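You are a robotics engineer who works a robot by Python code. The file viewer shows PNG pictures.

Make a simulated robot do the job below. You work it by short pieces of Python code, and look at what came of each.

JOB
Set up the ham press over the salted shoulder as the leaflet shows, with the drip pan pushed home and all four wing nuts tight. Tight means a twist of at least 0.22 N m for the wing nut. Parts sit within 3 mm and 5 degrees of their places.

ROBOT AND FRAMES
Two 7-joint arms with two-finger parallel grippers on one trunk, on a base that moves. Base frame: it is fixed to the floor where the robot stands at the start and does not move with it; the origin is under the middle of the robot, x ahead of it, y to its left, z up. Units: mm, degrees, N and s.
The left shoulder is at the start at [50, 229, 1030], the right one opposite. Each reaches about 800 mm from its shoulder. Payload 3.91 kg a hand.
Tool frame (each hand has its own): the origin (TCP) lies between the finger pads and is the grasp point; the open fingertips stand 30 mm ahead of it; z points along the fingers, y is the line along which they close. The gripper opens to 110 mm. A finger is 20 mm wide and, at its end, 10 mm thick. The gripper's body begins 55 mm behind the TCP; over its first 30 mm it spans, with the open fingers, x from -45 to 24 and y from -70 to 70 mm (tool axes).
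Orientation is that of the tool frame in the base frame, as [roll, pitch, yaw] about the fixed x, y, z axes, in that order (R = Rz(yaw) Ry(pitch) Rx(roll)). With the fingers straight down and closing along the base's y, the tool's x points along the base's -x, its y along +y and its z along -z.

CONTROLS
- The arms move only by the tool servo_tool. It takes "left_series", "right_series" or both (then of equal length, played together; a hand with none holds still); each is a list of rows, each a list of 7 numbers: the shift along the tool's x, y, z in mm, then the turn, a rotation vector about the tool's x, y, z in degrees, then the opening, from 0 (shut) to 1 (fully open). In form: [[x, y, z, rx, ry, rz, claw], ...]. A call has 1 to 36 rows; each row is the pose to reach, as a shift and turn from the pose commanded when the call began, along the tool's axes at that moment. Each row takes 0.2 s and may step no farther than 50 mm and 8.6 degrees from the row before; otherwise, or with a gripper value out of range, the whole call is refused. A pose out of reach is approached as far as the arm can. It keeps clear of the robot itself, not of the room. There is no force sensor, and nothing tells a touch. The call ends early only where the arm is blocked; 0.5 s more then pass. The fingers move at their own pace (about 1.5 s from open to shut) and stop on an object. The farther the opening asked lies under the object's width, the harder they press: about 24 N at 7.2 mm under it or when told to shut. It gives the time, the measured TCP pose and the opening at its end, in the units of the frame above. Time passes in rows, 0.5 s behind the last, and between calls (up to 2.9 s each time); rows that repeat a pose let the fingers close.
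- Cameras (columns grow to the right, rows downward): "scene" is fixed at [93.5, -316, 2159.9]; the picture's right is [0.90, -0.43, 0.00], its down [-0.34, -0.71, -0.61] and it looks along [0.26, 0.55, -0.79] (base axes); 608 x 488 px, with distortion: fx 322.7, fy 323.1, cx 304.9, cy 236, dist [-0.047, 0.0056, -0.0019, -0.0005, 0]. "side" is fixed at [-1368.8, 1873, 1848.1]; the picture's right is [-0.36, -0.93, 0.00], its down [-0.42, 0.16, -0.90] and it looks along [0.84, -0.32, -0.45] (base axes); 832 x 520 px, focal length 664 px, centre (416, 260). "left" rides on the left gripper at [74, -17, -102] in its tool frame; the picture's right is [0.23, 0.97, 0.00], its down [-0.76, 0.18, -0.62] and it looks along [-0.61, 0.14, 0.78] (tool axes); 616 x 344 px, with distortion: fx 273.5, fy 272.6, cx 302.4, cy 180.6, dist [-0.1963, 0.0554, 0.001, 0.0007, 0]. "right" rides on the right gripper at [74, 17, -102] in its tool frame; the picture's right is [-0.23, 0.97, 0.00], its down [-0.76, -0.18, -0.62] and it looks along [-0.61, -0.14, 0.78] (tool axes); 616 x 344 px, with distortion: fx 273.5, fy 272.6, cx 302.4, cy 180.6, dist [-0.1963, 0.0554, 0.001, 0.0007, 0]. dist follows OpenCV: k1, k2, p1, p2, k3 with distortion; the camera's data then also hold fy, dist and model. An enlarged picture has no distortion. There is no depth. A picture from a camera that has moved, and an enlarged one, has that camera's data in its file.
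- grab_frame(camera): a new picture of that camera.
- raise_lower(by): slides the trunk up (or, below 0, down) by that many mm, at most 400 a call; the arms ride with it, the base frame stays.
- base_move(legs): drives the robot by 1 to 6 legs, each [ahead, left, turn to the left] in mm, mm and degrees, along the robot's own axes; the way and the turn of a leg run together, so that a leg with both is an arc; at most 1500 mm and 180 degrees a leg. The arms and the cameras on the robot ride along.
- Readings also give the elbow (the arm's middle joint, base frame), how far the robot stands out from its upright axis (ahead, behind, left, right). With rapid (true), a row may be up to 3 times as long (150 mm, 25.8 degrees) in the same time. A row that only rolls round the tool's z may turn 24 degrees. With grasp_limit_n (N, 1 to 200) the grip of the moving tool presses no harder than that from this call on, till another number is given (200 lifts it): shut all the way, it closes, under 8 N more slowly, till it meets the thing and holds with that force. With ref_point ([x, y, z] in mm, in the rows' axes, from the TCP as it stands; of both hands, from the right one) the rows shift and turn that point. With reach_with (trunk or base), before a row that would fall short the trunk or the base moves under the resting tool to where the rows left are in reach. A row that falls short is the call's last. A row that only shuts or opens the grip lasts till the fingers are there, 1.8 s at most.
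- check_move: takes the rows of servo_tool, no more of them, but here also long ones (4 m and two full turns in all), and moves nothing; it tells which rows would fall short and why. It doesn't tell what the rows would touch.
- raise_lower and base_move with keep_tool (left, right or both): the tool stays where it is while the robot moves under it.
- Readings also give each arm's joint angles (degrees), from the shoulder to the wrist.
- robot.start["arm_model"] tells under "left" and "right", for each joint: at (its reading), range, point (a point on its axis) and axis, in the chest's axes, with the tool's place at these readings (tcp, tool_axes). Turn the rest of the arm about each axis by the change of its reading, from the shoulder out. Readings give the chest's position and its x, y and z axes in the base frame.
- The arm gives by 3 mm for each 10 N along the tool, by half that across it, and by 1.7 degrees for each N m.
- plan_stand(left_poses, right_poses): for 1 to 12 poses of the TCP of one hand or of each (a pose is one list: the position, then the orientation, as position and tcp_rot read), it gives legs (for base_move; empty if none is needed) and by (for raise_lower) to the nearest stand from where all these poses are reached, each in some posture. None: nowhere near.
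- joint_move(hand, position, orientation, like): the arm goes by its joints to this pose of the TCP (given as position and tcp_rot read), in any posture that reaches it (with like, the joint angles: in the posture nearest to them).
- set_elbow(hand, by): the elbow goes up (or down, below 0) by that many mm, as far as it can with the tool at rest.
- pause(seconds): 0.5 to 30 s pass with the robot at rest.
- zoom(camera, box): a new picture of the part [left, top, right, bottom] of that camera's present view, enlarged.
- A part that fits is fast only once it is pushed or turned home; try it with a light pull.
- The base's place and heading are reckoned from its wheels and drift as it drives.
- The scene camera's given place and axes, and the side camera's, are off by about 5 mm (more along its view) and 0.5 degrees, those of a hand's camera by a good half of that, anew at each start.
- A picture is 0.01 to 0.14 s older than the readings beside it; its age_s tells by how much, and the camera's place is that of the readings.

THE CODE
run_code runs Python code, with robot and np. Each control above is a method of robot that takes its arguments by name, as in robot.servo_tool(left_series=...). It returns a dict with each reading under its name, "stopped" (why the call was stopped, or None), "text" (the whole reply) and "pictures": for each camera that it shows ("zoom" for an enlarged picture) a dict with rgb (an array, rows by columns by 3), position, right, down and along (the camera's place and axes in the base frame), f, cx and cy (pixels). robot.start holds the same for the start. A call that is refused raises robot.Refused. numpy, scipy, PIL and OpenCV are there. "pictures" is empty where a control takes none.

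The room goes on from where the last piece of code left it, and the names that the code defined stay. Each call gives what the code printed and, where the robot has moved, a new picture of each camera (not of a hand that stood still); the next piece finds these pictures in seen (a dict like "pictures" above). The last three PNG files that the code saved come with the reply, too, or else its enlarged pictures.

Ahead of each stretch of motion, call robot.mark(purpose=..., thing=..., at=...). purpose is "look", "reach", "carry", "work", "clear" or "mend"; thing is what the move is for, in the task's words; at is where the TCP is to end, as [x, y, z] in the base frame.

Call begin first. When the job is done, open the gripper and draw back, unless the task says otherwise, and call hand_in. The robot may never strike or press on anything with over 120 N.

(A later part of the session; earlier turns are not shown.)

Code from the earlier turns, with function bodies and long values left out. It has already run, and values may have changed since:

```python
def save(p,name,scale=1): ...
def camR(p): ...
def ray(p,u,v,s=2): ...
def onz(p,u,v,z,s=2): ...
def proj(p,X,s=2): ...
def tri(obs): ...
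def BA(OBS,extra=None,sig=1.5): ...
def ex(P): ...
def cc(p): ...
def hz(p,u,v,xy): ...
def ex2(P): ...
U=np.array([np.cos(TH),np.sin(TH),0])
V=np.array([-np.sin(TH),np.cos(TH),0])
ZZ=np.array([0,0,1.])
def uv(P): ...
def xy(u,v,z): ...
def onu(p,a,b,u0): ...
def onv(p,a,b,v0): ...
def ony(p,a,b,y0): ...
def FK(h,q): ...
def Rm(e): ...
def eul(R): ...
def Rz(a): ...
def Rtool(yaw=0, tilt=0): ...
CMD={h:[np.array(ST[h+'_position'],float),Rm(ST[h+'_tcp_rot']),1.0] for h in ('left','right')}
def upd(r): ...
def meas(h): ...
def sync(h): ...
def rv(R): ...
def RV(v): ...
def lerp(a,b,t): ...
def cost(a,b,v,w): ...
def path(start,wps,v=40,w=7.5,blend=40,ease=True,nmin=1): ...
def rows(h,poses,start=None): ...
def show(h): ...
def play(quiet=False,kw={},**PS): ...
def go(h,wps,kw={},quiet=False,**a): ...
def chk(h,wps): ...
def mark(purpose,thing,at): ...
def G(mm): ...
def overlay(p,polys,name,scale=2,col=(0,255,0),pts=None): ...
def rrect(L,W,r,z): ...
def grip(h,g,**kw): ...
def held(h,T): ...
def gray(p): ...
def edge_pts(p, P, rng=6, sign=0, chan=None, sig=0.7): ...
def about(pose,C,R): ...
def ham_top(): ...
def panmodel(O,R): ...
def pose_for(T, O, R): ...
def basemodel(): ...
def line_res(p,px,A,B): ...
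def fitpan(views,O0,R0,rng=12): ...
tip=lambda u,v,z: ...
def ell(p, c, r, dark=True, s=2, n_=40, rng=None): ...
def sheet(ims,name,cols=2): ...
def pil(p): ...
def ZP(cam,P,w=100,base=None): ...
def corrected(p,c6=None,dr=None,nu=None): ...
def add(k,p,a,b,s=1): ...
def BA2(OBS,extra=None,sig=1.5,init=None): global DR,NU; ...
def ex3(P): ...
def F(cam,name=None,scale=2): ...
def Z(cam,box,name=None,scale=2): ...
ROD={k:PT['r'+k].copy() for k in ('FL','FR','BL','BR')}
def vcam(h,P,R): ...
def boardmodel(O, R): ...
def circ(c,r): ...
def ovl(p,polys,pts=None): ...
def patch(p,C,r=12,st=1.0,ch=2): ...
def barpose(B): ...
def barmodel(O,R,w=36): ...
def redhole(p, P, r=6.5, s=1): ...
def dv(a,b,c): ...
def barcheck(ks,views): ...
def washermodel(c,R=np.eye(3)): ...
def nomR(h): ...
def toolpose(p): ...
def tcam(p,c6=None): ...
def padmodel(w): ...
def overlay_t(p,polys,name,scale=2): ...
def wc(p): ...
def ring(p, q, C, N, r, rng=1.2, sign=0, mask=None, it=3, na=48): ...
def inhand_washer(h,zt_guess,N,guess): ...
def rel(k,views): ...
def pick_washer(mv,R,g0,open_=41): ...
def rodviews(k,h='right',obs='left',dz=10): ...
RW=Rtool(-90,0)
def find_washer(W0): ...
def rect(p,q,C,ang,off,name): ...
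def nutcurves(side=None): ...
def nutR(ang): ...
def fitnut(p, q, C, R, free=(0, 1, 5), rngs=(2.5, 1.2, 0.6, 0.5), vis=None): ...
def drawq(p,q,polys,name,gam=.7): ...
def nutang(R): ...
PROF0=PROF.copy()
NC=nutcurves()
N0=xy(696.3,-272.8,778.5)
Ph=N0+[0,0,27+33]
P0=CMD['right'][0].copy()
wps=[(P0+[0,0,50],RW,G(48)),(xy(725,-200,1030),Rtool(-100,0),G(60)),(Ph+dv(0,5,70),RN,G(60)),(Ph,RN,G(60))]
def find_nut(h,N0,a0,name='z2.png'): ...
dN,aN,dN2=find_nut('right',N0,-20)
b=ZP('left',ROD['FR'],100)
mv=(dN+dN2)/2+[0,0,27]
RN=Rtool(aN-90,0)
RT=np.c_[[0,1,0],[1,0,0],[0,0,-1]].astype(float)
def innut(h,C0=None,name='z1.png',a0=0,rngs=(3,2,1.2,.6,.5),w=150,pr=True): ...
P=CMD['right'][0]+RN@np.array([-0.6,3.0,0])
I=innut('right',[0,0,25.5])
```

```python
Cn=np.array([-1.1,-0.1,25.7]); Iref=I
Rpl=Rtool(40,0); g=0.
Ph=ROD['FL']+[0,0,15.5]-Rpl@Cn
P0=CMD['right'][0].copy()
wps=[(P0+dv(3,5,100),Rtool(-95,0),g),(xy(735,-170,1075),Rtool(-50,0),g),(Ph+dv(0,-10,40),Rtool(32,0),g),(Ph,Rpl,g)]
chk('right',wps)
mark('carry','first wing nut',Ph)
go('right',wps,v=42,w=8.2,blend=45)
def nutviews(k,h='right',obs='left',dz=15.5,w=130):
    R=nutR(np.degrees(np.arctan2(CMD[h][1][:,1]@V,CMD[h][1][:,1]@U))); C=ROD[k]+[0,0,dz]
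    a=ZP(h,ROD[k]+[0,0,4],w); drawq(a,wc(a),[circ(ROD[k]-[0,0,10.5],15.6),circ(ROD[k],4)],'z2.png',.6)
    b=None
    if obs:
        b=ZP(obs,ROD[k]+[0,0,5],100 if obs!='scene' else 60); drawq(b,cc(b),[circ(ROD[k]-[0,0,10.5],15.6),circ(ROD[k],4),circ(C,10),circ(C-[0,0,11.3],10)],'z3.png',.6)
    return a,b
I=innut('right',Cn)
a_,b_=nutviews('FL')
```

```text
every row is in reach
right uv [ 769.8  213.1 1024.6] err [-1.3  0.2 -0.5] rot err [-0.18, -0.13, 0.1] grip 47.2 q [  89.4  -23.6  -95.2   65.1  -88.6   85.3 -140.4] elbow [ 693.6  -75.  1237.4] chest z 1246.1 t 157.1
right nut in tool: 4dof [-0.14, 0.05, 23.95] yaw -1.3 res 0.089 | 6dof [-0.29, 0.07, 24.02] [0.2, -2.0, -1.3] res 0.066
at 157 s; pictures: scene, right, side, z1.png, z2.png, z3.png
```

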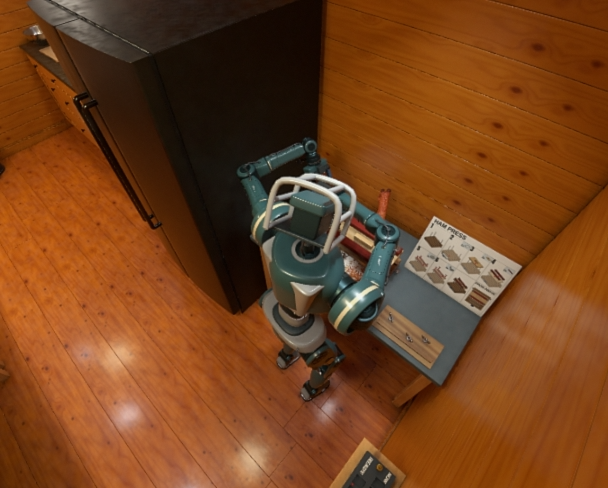

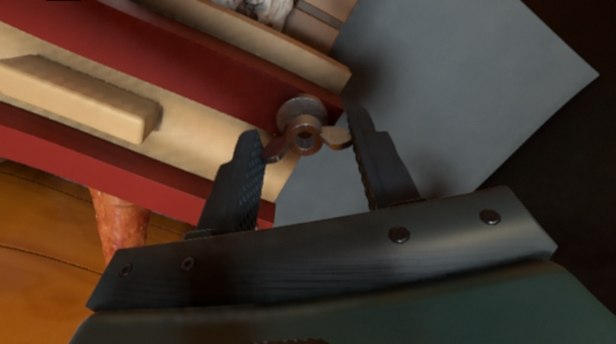

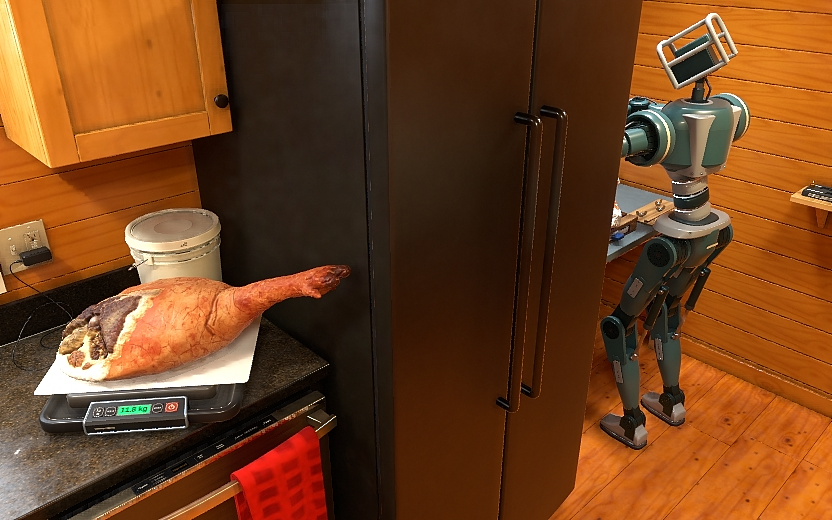

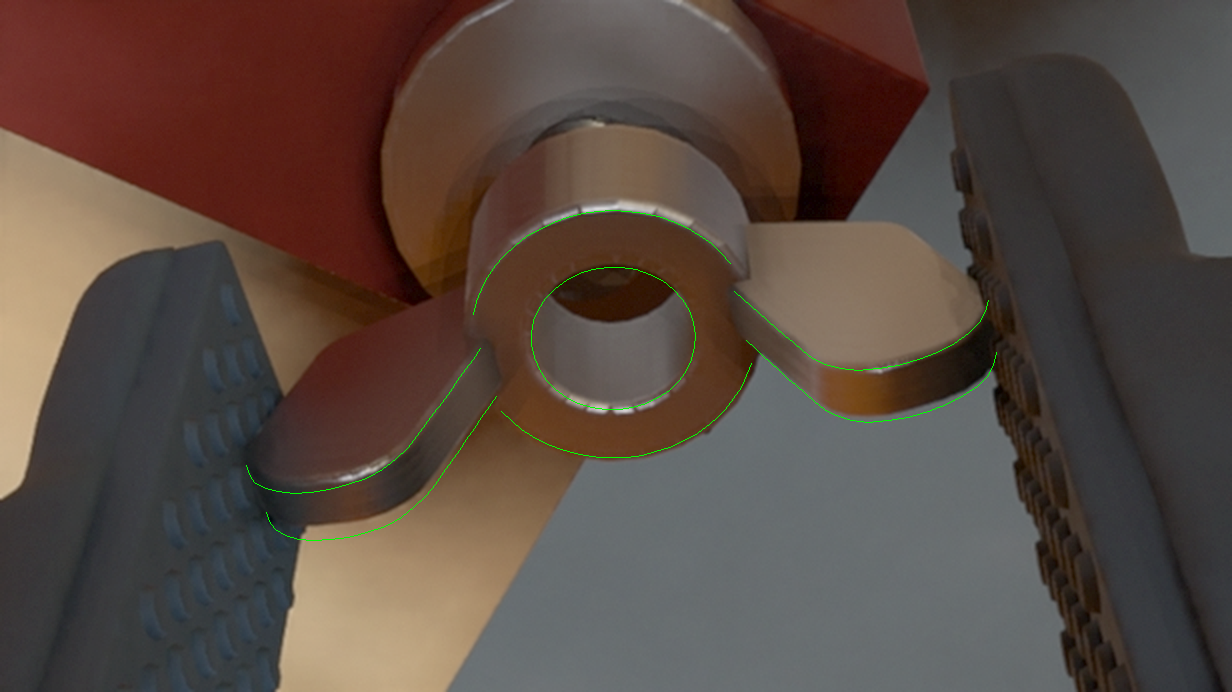

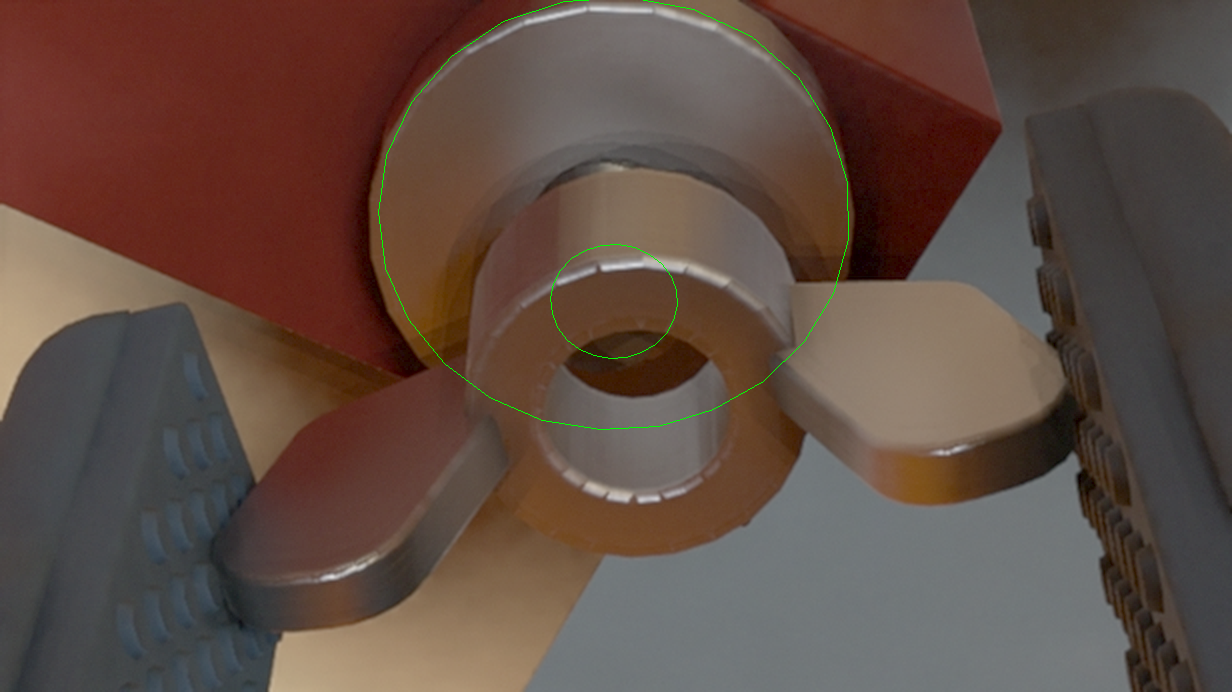

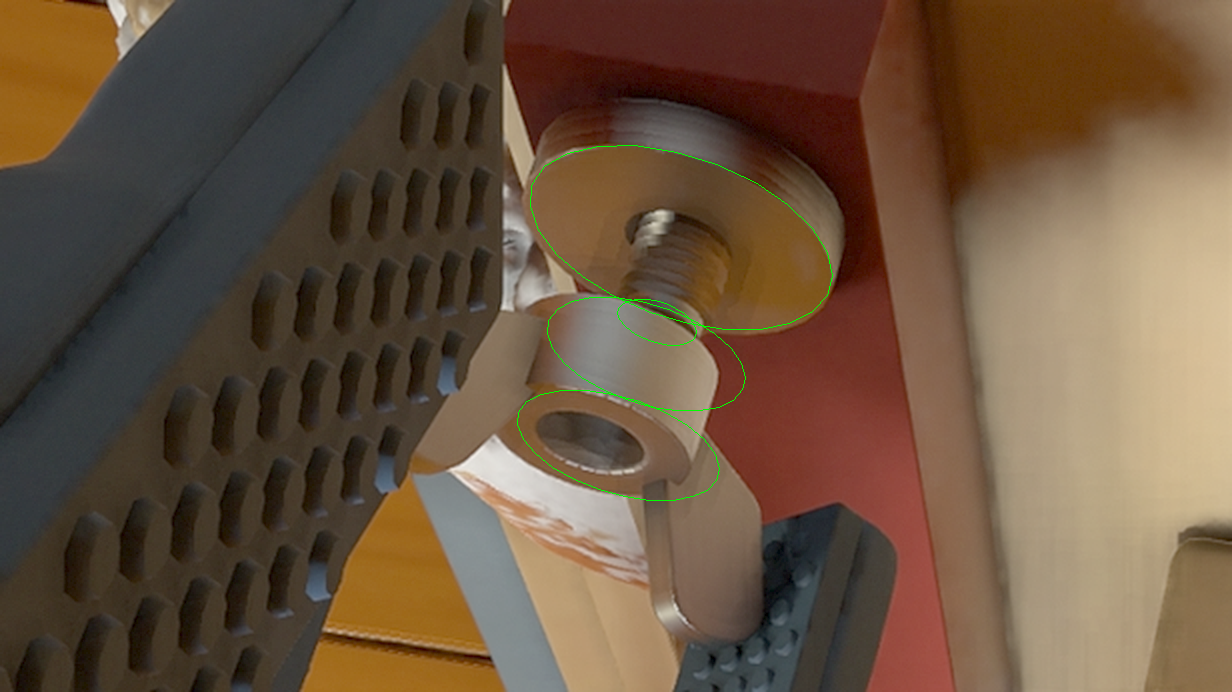

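```python
def rel2(k,views):
    obs=[]
    for q,rodpx,px in views:
        q=dict(q)
        if rodpx is not None:
            o,d=ray(q,*rodpx); w=ROD[k]-o; q['position']=o+(w-d*(w@d))
        obs.append((q,*px))
    X,res=tri(obs); e=uv(X-ROD[k]); print('offset',np.round(e,2).tolist(),res); return e
def washerfit(p,q,k,mask=None,z=-10.5):
    W,rr,res=ring(p,q,ROD[k]+[0,0,z],ZZ,15.7,rng=2.0,mask=mask); W,rr,res=ring(p,q,W,ZZ,15.7,rng=.8,mask=mask); print('washer',uv(W-ROD[k]),round(rr,2),round(res,3)); return W
qa=wc(a_); xa=toolpose(a_)[1][:,0]
Wa=washerfit(a_,qa,'FL',mask=lambda d:d@xa>-.3); Wb=washerfit(b_,cc(b_),'FL')
print(proj(qa,Wa+[0,0,10.5]),proj(cc(b_),Wb+[0,0,10.5]))
e=rel2('FL',[(qa,(612,313),(635.5,414)),(cc(b_),(661,324),(591,440))])
Pt,Rt=toolpose(a_); print('own-camera estimate',uv(Pt+Rt@Cn-Wa-[0,0,10.5]))
```

```text
washer [  0.9   0.3 -10.5] 16.05 0.079
washer [ -0.5  -0.5 -10.5] 16.1 0.105
[611.4 315.3] [653.3 324.7]
offset [-2.72, 0.51, 15.63] [0.4, 0.4]
own-camera estimate [-2.   0.8 15. ]
at 157 s; pictures: none, as the robot has not moved
```

```python
P0=CMD['right'][0].copy(); c=dv(2.35,-0.6,0)
go('right',[(P0+c+[0,0,-3.2],Rpl,g)],v=3,ease=False)
a_,b_=nutviews('FL',dz=12.3)
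def owncheck(a,k,Cn):
    qa=wc(a); Pt,Rt=toolpose(a); xa=Rt[:,0]; Wa=washerfit(a,qa,k,mask=lambda d:d@xa>-.3); e=uv(Pt+Rt@Cn-Wa-[0,0,10.5]); print('own-camera estimate',e); return e
owncheck(a_,'FL',Cn)
```

```text
right uv [ 772.9  212.6 1022.6] err [-0.4  0.4  0.7] rot err [-0.05, -0.09, -0.1] grip 47.2 q [  89.   -23.6  -95.6   64.4  -88.7   85.  -141. ] elbow [ 694.3  -76.3 1236.7] chest z 1246.1 t 157.7
washer [  0.7   0.5 -10.5] 16.06 0.097
own-camera estimate [ 0.6  0.  11.8]
at 158 s; pictures: scene, right, side, z2.png, z3.png
```

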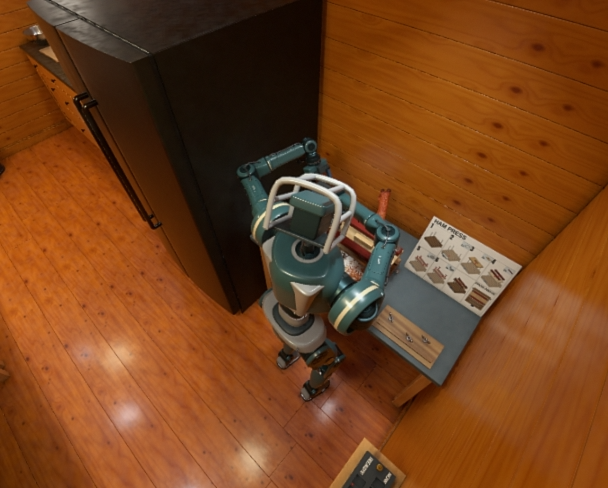

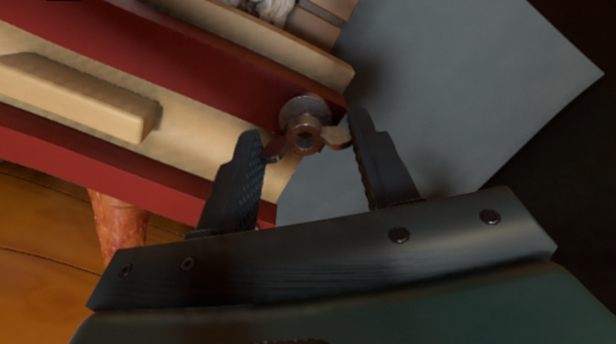

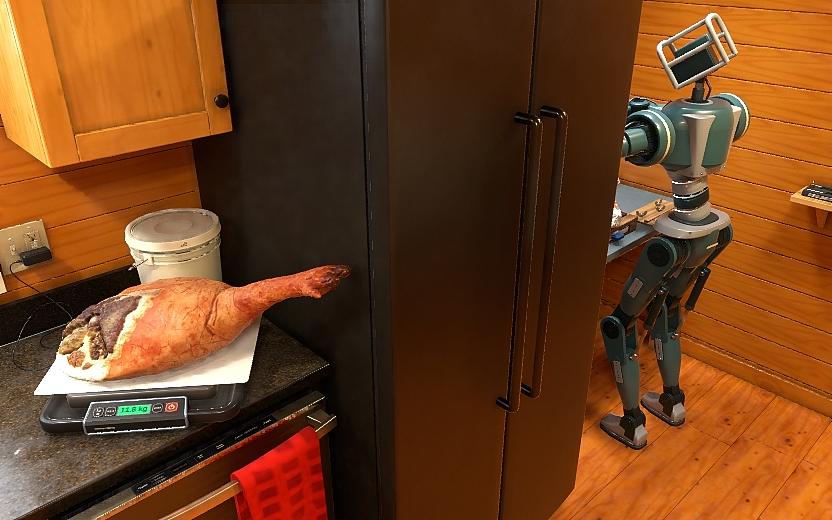

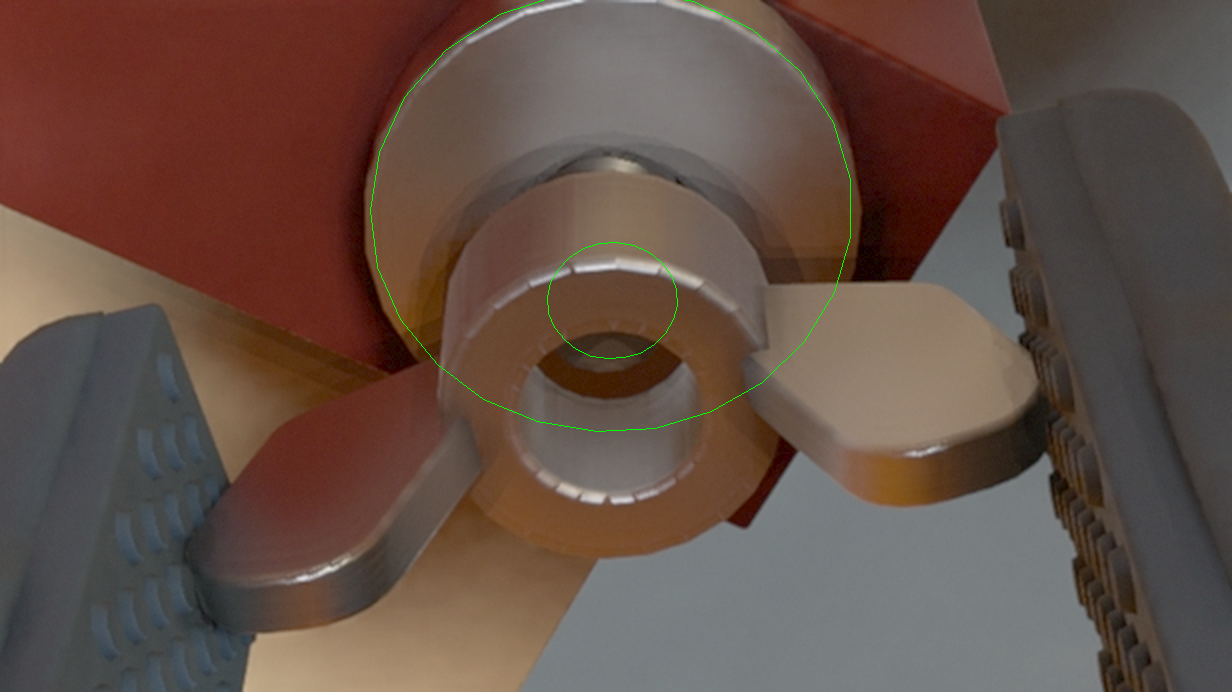

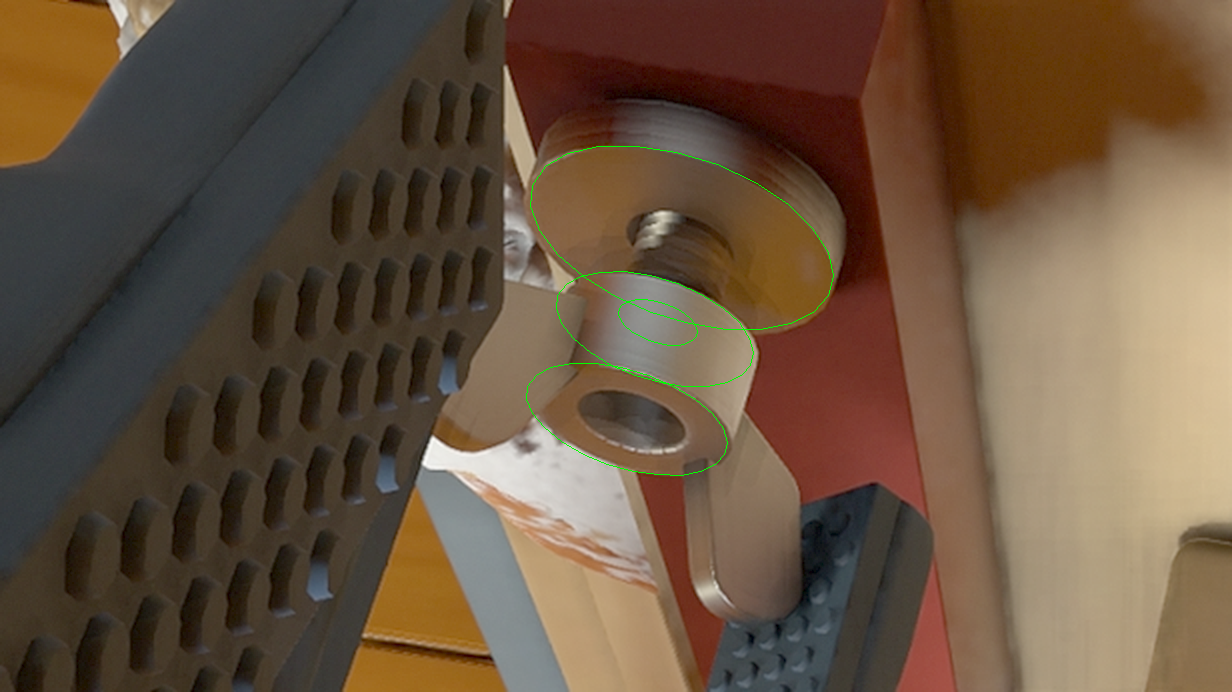

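```python
e=rel2('FL',[(wc(a_),(610,313),(608.5,415)),(cc(b_),(661,324),(632,421))])
P0=CMD['right'][0].copy()
go('right',[(P0+dv(-e[0],-e[1],-3.5),Rpl,g)],v=2,ease=False)
I=innut('right',Cn)
a_,b_=nutviews('FL',dz=9)
owncheck(a_,'FL',Cn)
```

```text
offset [0.1, -0.11, 12.1] [0.0, 0.0]
right uv [ 772.7  213.4 1019.4] err [-0.6  1.1  1. ] rot err [-0.0, -0.0, -0.1] grip 47.2 q [  88.8  -23.5  -95.7   64.4  -88.8   84.8 -141.1] elbow [ 693.1  -76.4 1236.4] chest z 1246.1 t 158.2
right nut in tool: 4dof [0.03, 0.05, 23.98] yaw -0.9 res 0.089 | 6dof [-0.01, 0.08, 23.78] [-0.1, -3.3, -0.6] res 0.057
washer [  1.6   0.5 -10.5] 16.21 0.12
own-camera estimate [ 0.1 -0.6 11.5]
at 158 s; pictures: scene, side, z1.png, z2.png, z3.png
```

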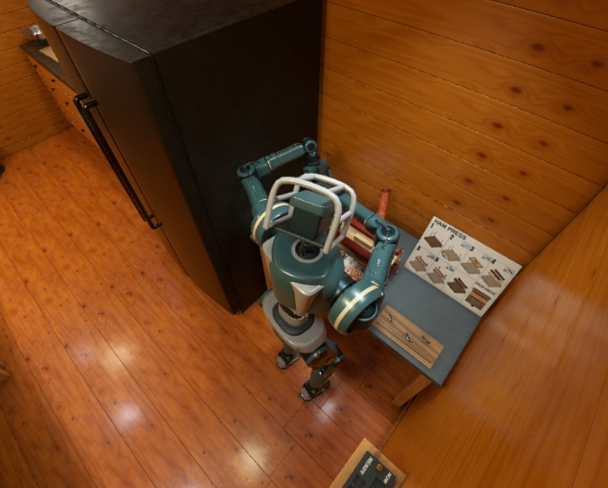

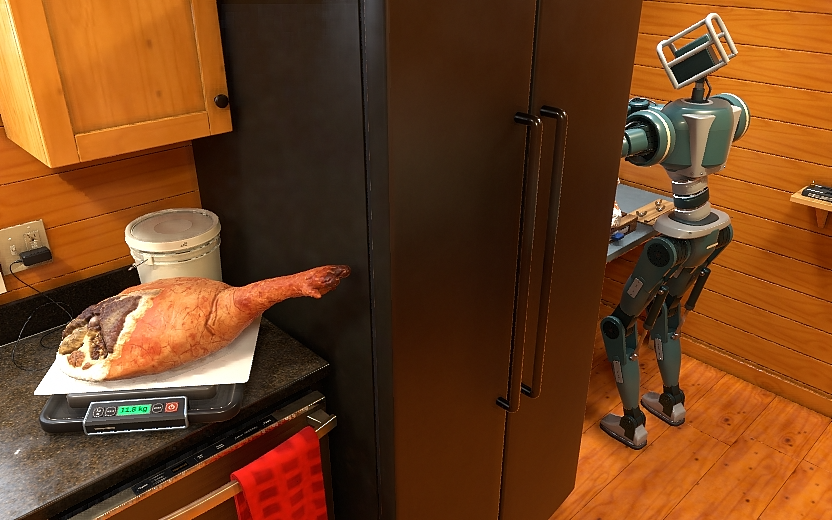

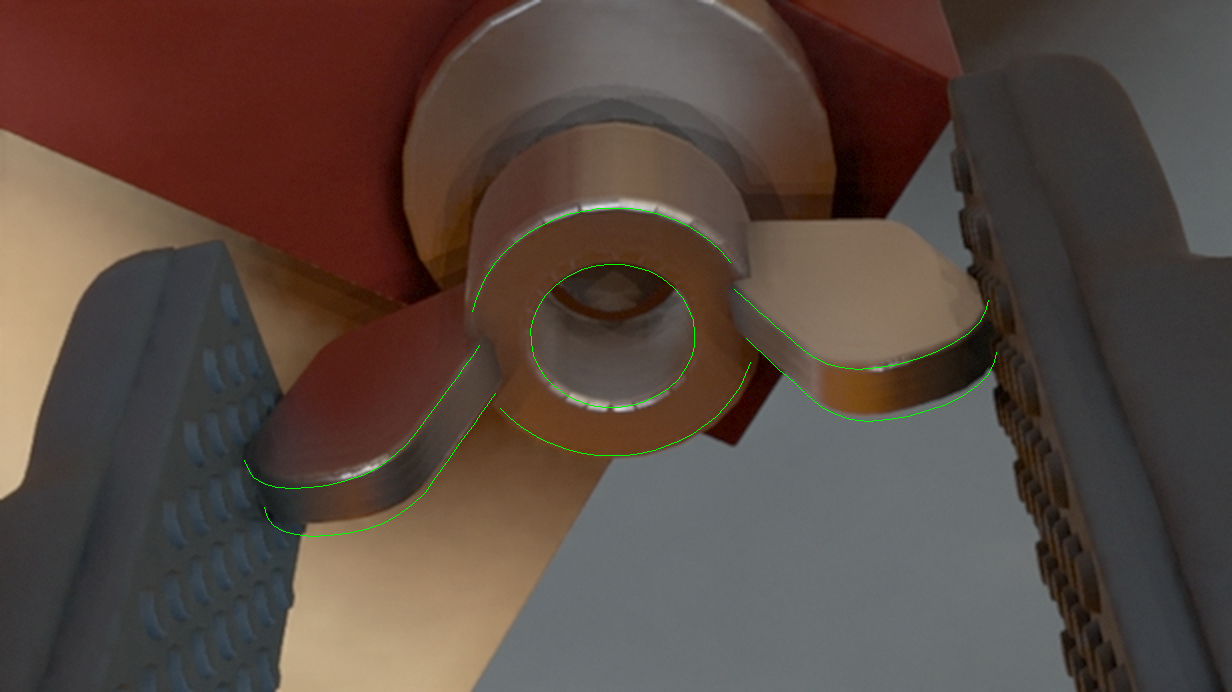

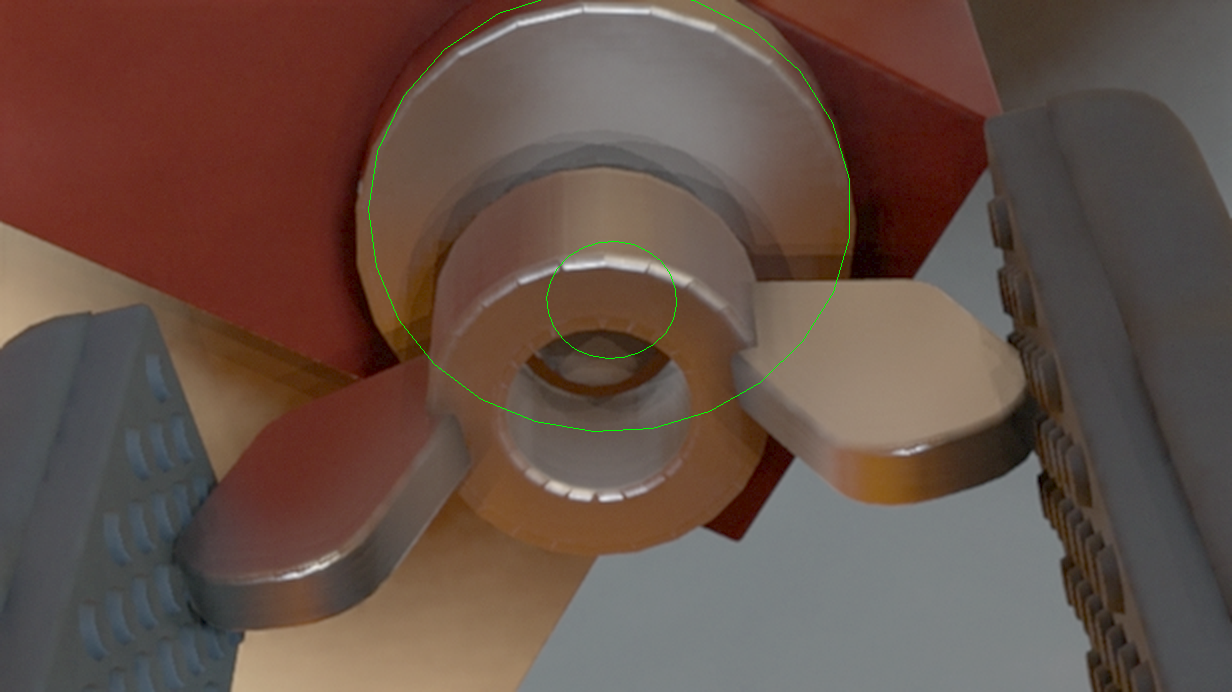

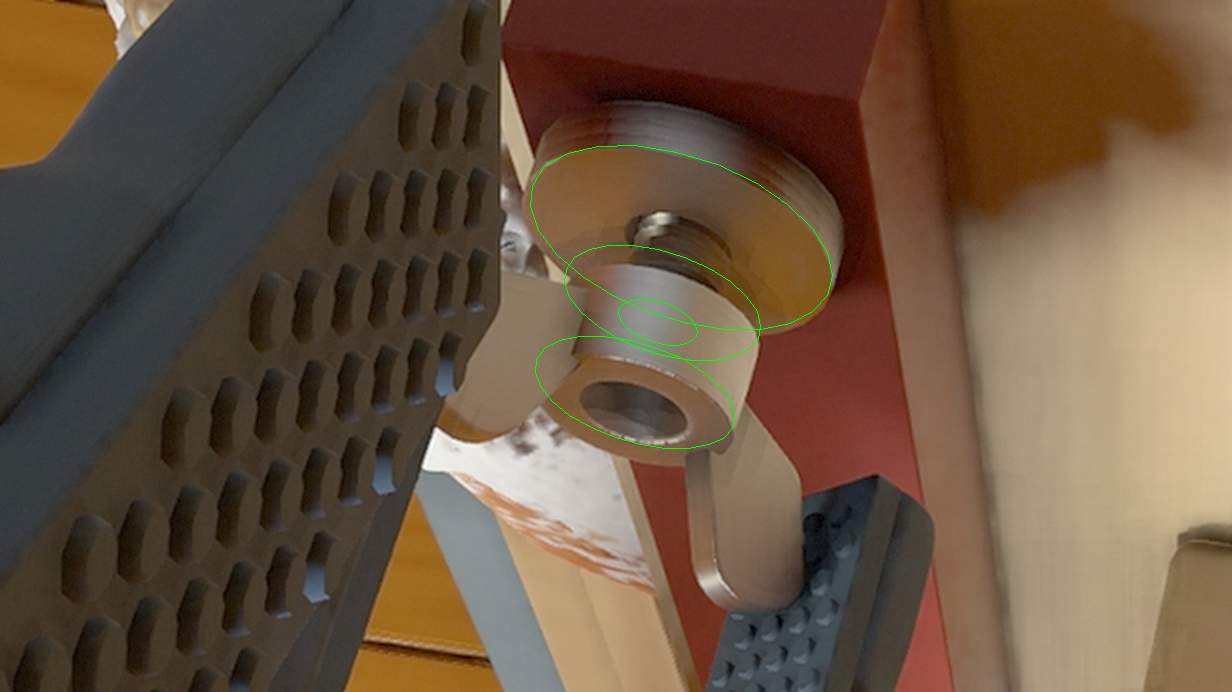

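```python
def roll(start,ang,dz=0,step=20,g=None,ease=True):
    P,R,g0=start; g=g0 if g is None else g
    N=int(np.ceil(abs(ang)/step+(0.8 if ease else 0))); wt=np.ones(N)
    if ease and N>2: wt[0]=wt[-1]=.6
    while abs(ang)/wt.sum()>step: wt=np.insert(wt,1,1.)
    s=np.cumsum(wt)/wt.sum()
    return [[P+np.array([0,0,dz*x]),R@RV([0,0,ang*x]),g] for x in s]
mark('work','first wing nut',CMD['right'][0])
try:
    play(right=roll(CMD['right'],150,-0.5,step=16))
except robot.Refused as ex:
    print('refused',ex); play(right=roll(CMD['right'],150,0,step=16))
I=innut('right',Cn)
a_,b_=nutviews('FL',dz=11)
```

```text
right uv [ 774.4  214.4 1018.7] err [1.1 2.1 0.8] rot err [0.5, 0.02, 0.4] grip 47.2 q [ 87.5 -23.2 -93.   64.6 -91.3  86.8   8.4] elbow [ 693.3  -76.2 1223.9] chest z 1238.1 t 160.8
right nut in tool: 4dof [-0.46, -0.03, 25.3] yaw -0.0 res 0.085 | 6dof [-0.63, -0.13, 25.33] [0.7, -1.0, 0.4] res 0.079
at 161 s; pictures: scene, right, side, z1.png, z2.png, z3.png
```

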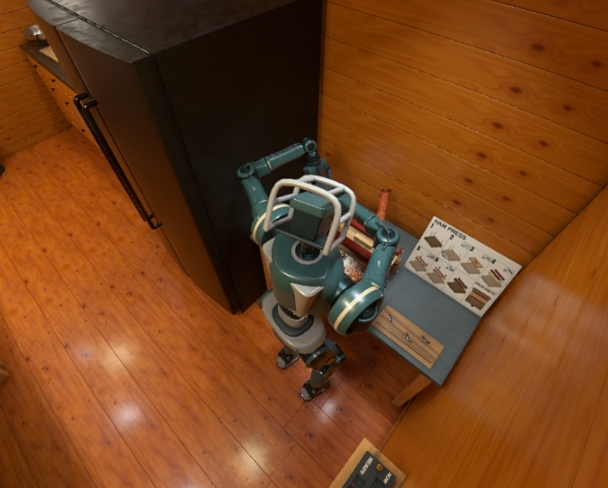

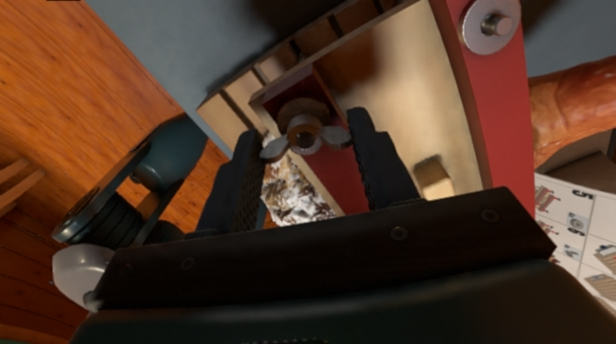

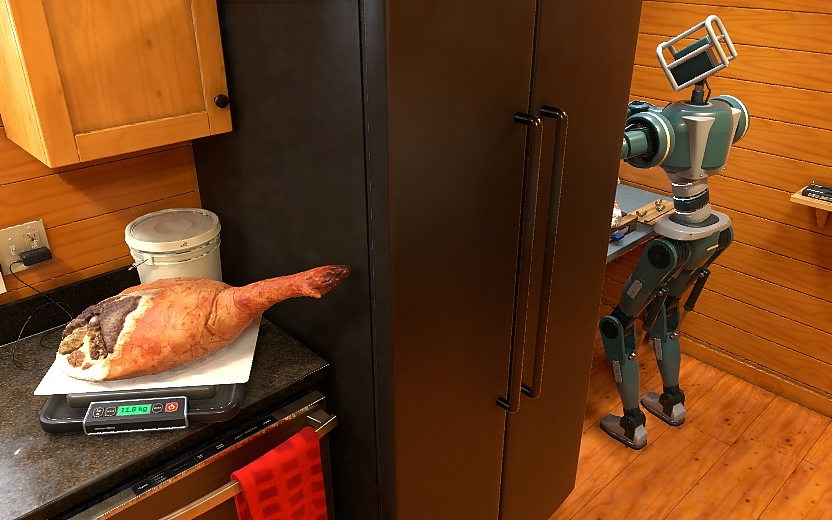

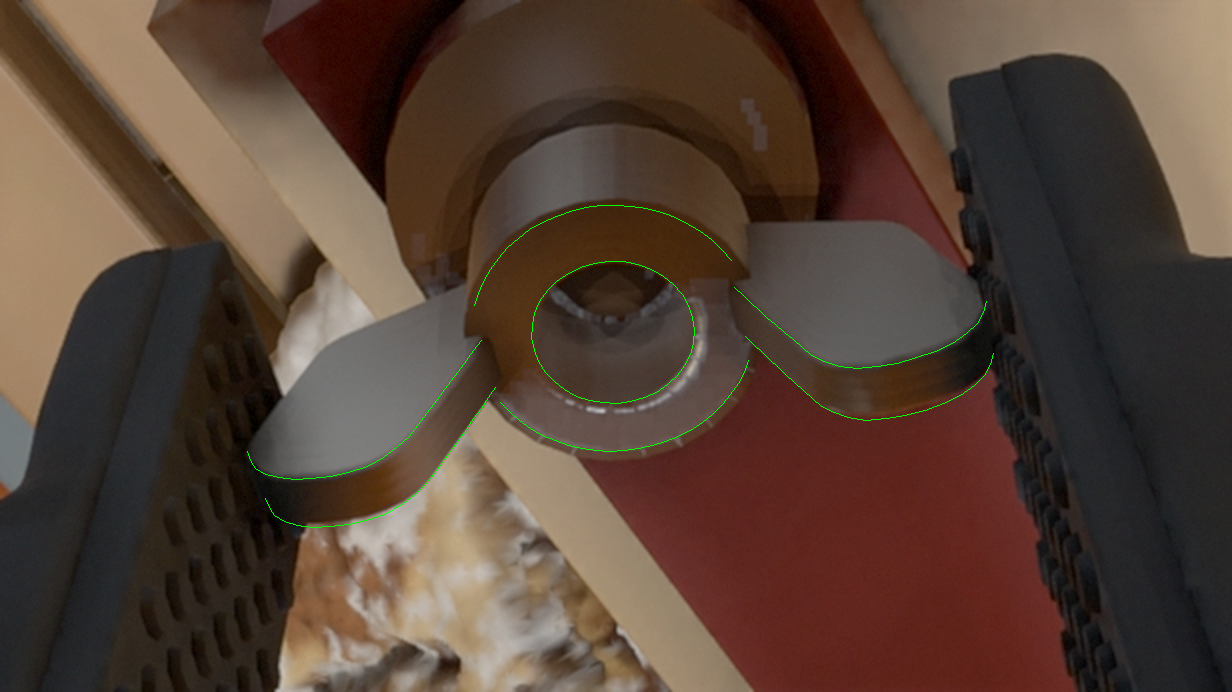

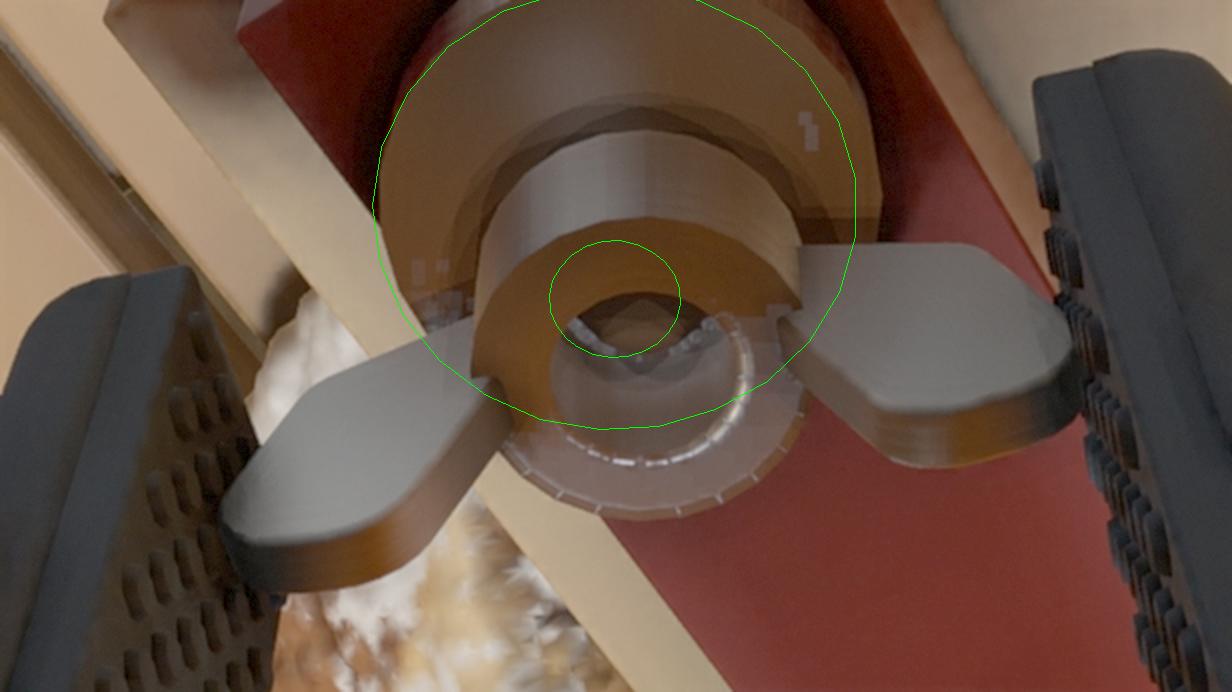

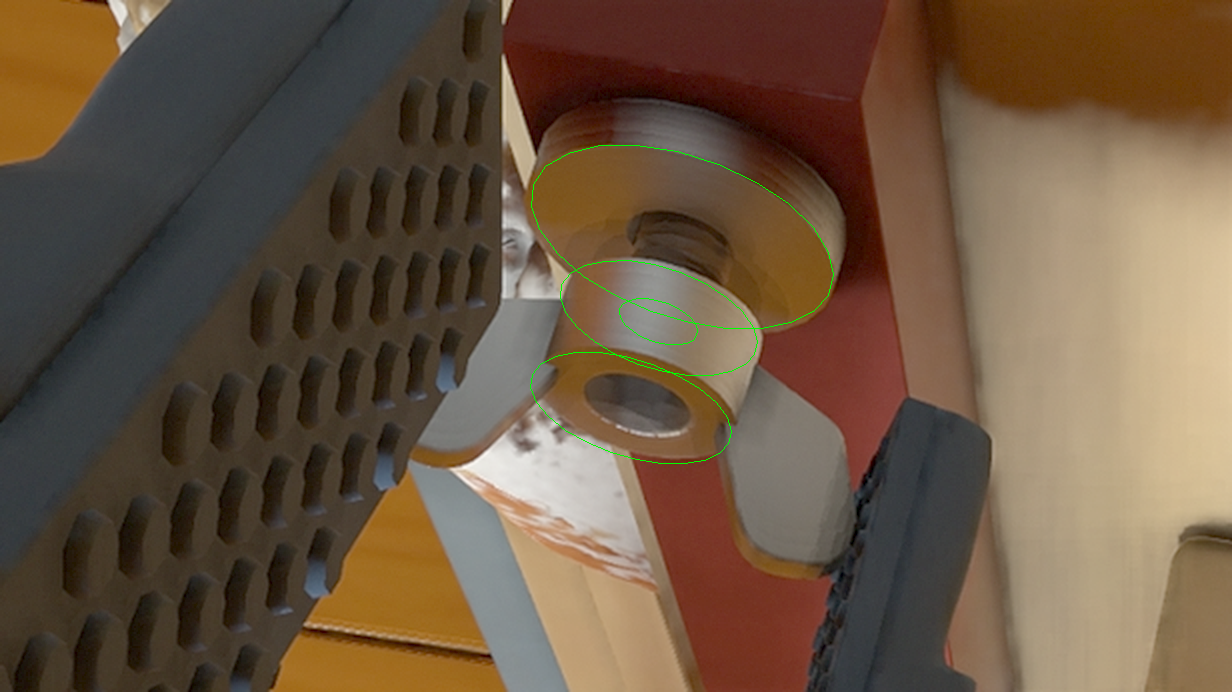

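```python
bL=[b_]
play(right=roll(CMD['right'],150,-0.3,step=21))
I=innut('right',Cn)
a_,b_=nutviews('FL',dz=10); bL.append(b_)
```

```text
right uv [ 773.8  211.8 1018.4] err [ 0.5 -0.6  0.8] rot err [0.05, -0.08, 0.1] grip 47.2 q [ 87.1 -23.3 -92.3  64.5 -92.   87.8 158.6] elbow [ 696.2  -75.4 1219.7] chest z 1234.6 t 162.7
right nut in tool: 4dof [0.04, 0.06, 24.53] yaw -0.5 res 0.120 | 6dof [0.23, 0.09, 23.7] [0.2, -2.5, -0.4] res 0.070
at 163 s; pictures: scene, right, side, z1.png, z2.png, z3.png
```

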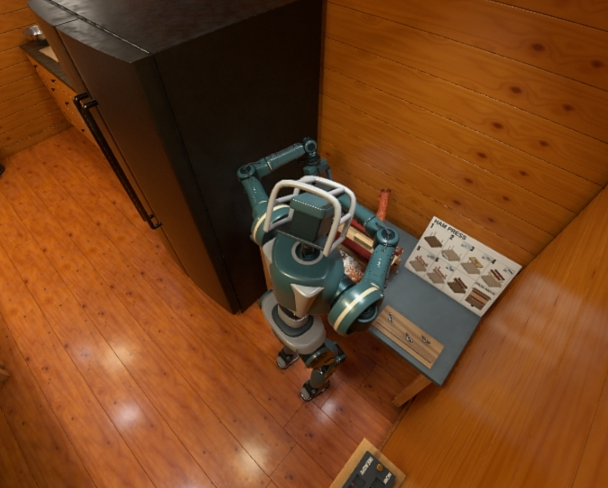

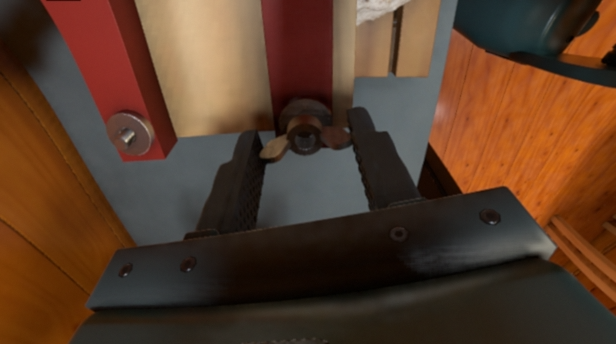

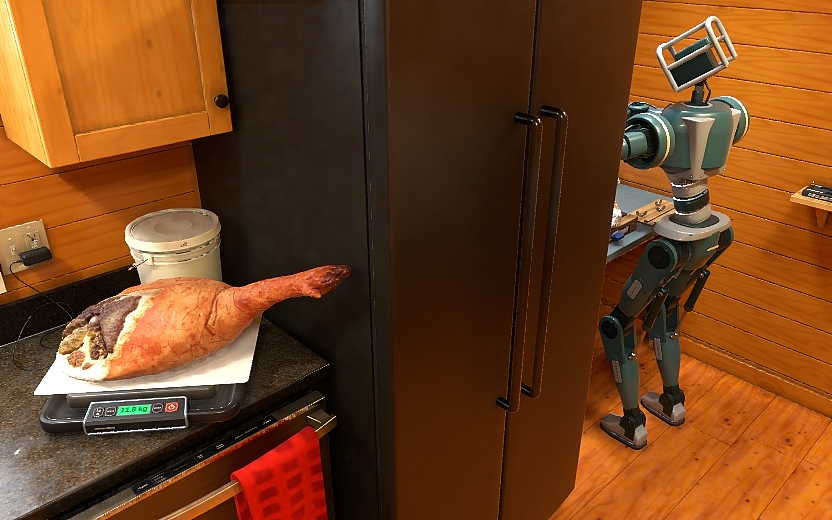

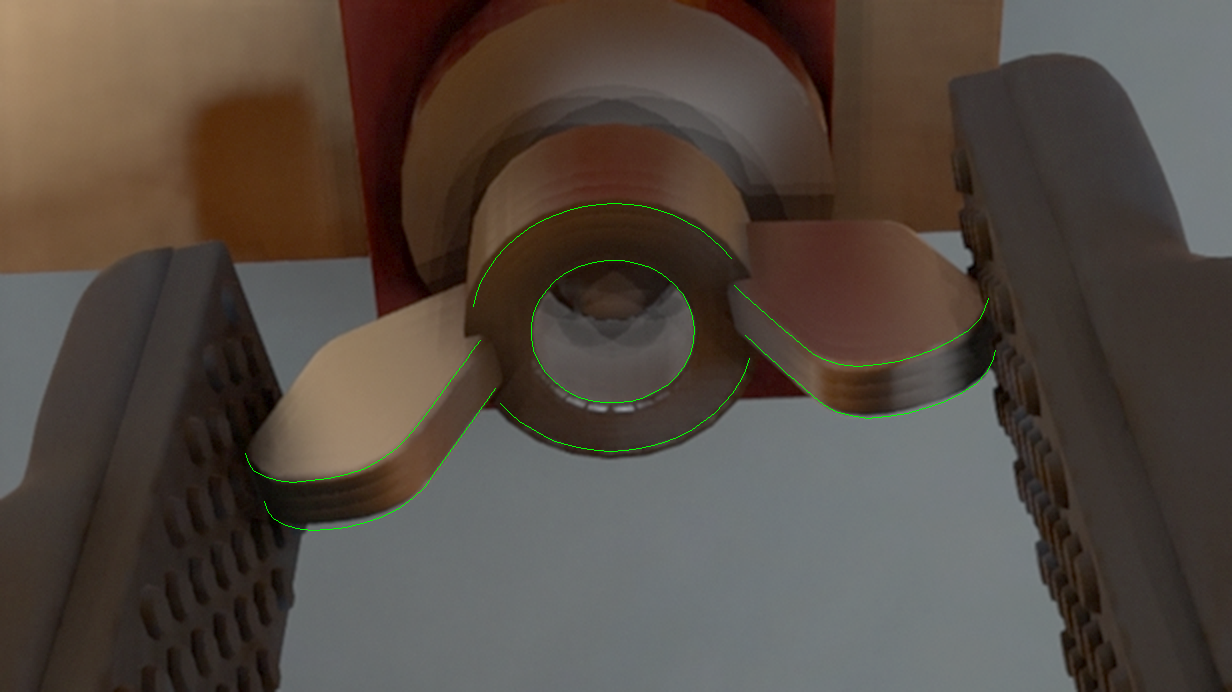

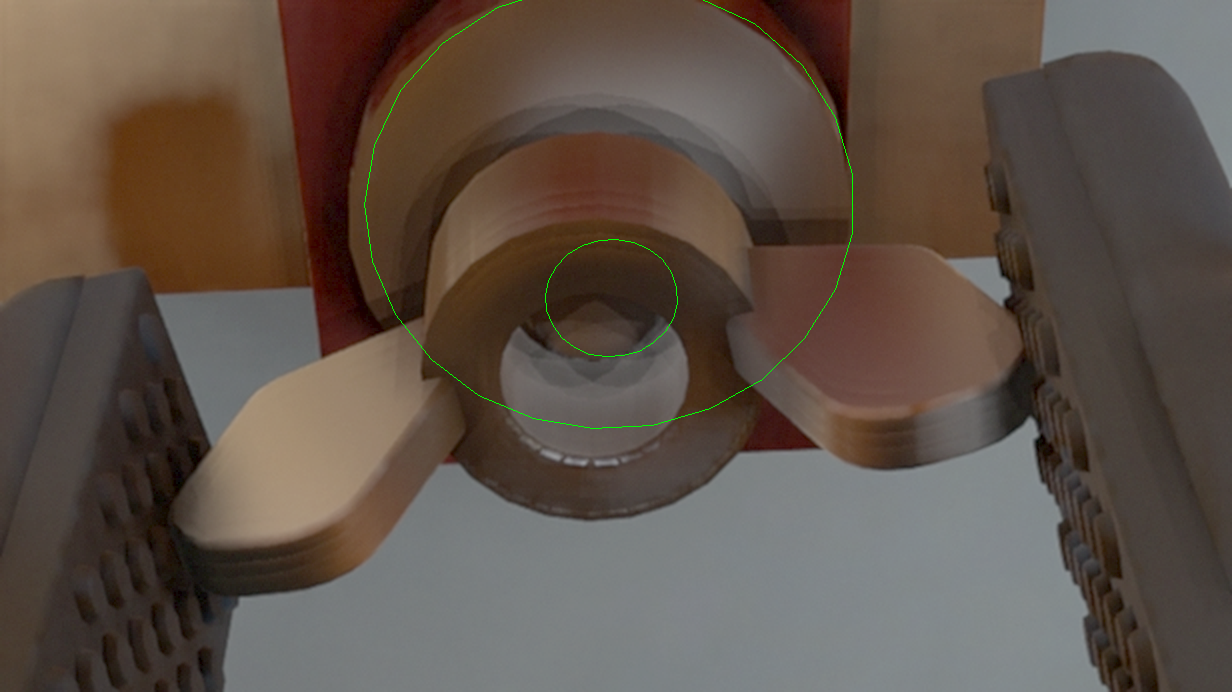

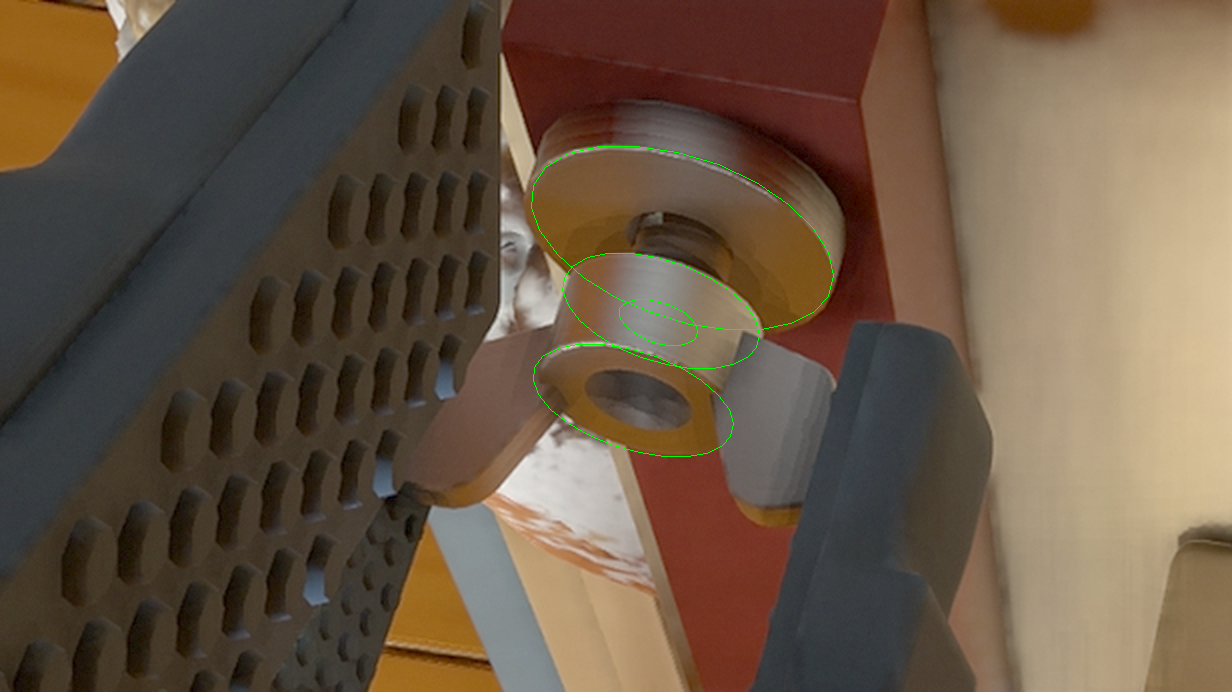

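```python
N0=xy(654.8,-329.8,778.5); RN=Rtool(-25,0)
Ph=N0+[0,0,26+33]
P0=CMD['right'][0].copy(); R0=CMD['right'][1].copy(); g=G(60)
wps=[(P0+[0,0,50],R0@RV([0,0,-8]),g),(xy(750,20,1075),Rtool(-175,0),g),(xy(700,-200,1050),Rtool(-95,0),g),(Ph+dv(0,5,70),Rtool(-35,0),g),(Ph,RN,g)]
chk('right',wps)
mark('clear','first wing nut',P0+[0,0,50])
grip('right',G(58))
b=ZP('left',ROD['FL']+[0,0,5],100); drawq(b,cc(b),[],'z1.png')
```

```text
right hand would fall short: row 4, 5 (row 4: joint 6, 7 at its end (1 is at the shoulder); short by 39.0 mm and 63.0 degrees; another posture of the arm reaches the last pose; with reach_with the robot looks for a place from which the rows are in reach)
right uv [ 774.7  212.7 1017.8] err [1.4 0.4 0.2] rot err [0.05, -0.08, -0.0] grip 58.0 q [ 87.  -23.2 -92.5  64.6 -92.1  87.7 158.8] elbow [ 696.   -77.7 1220.8] chest z 1234.6 t 163.3
at 163 s; pictures: scene, right, side, z1.png
```

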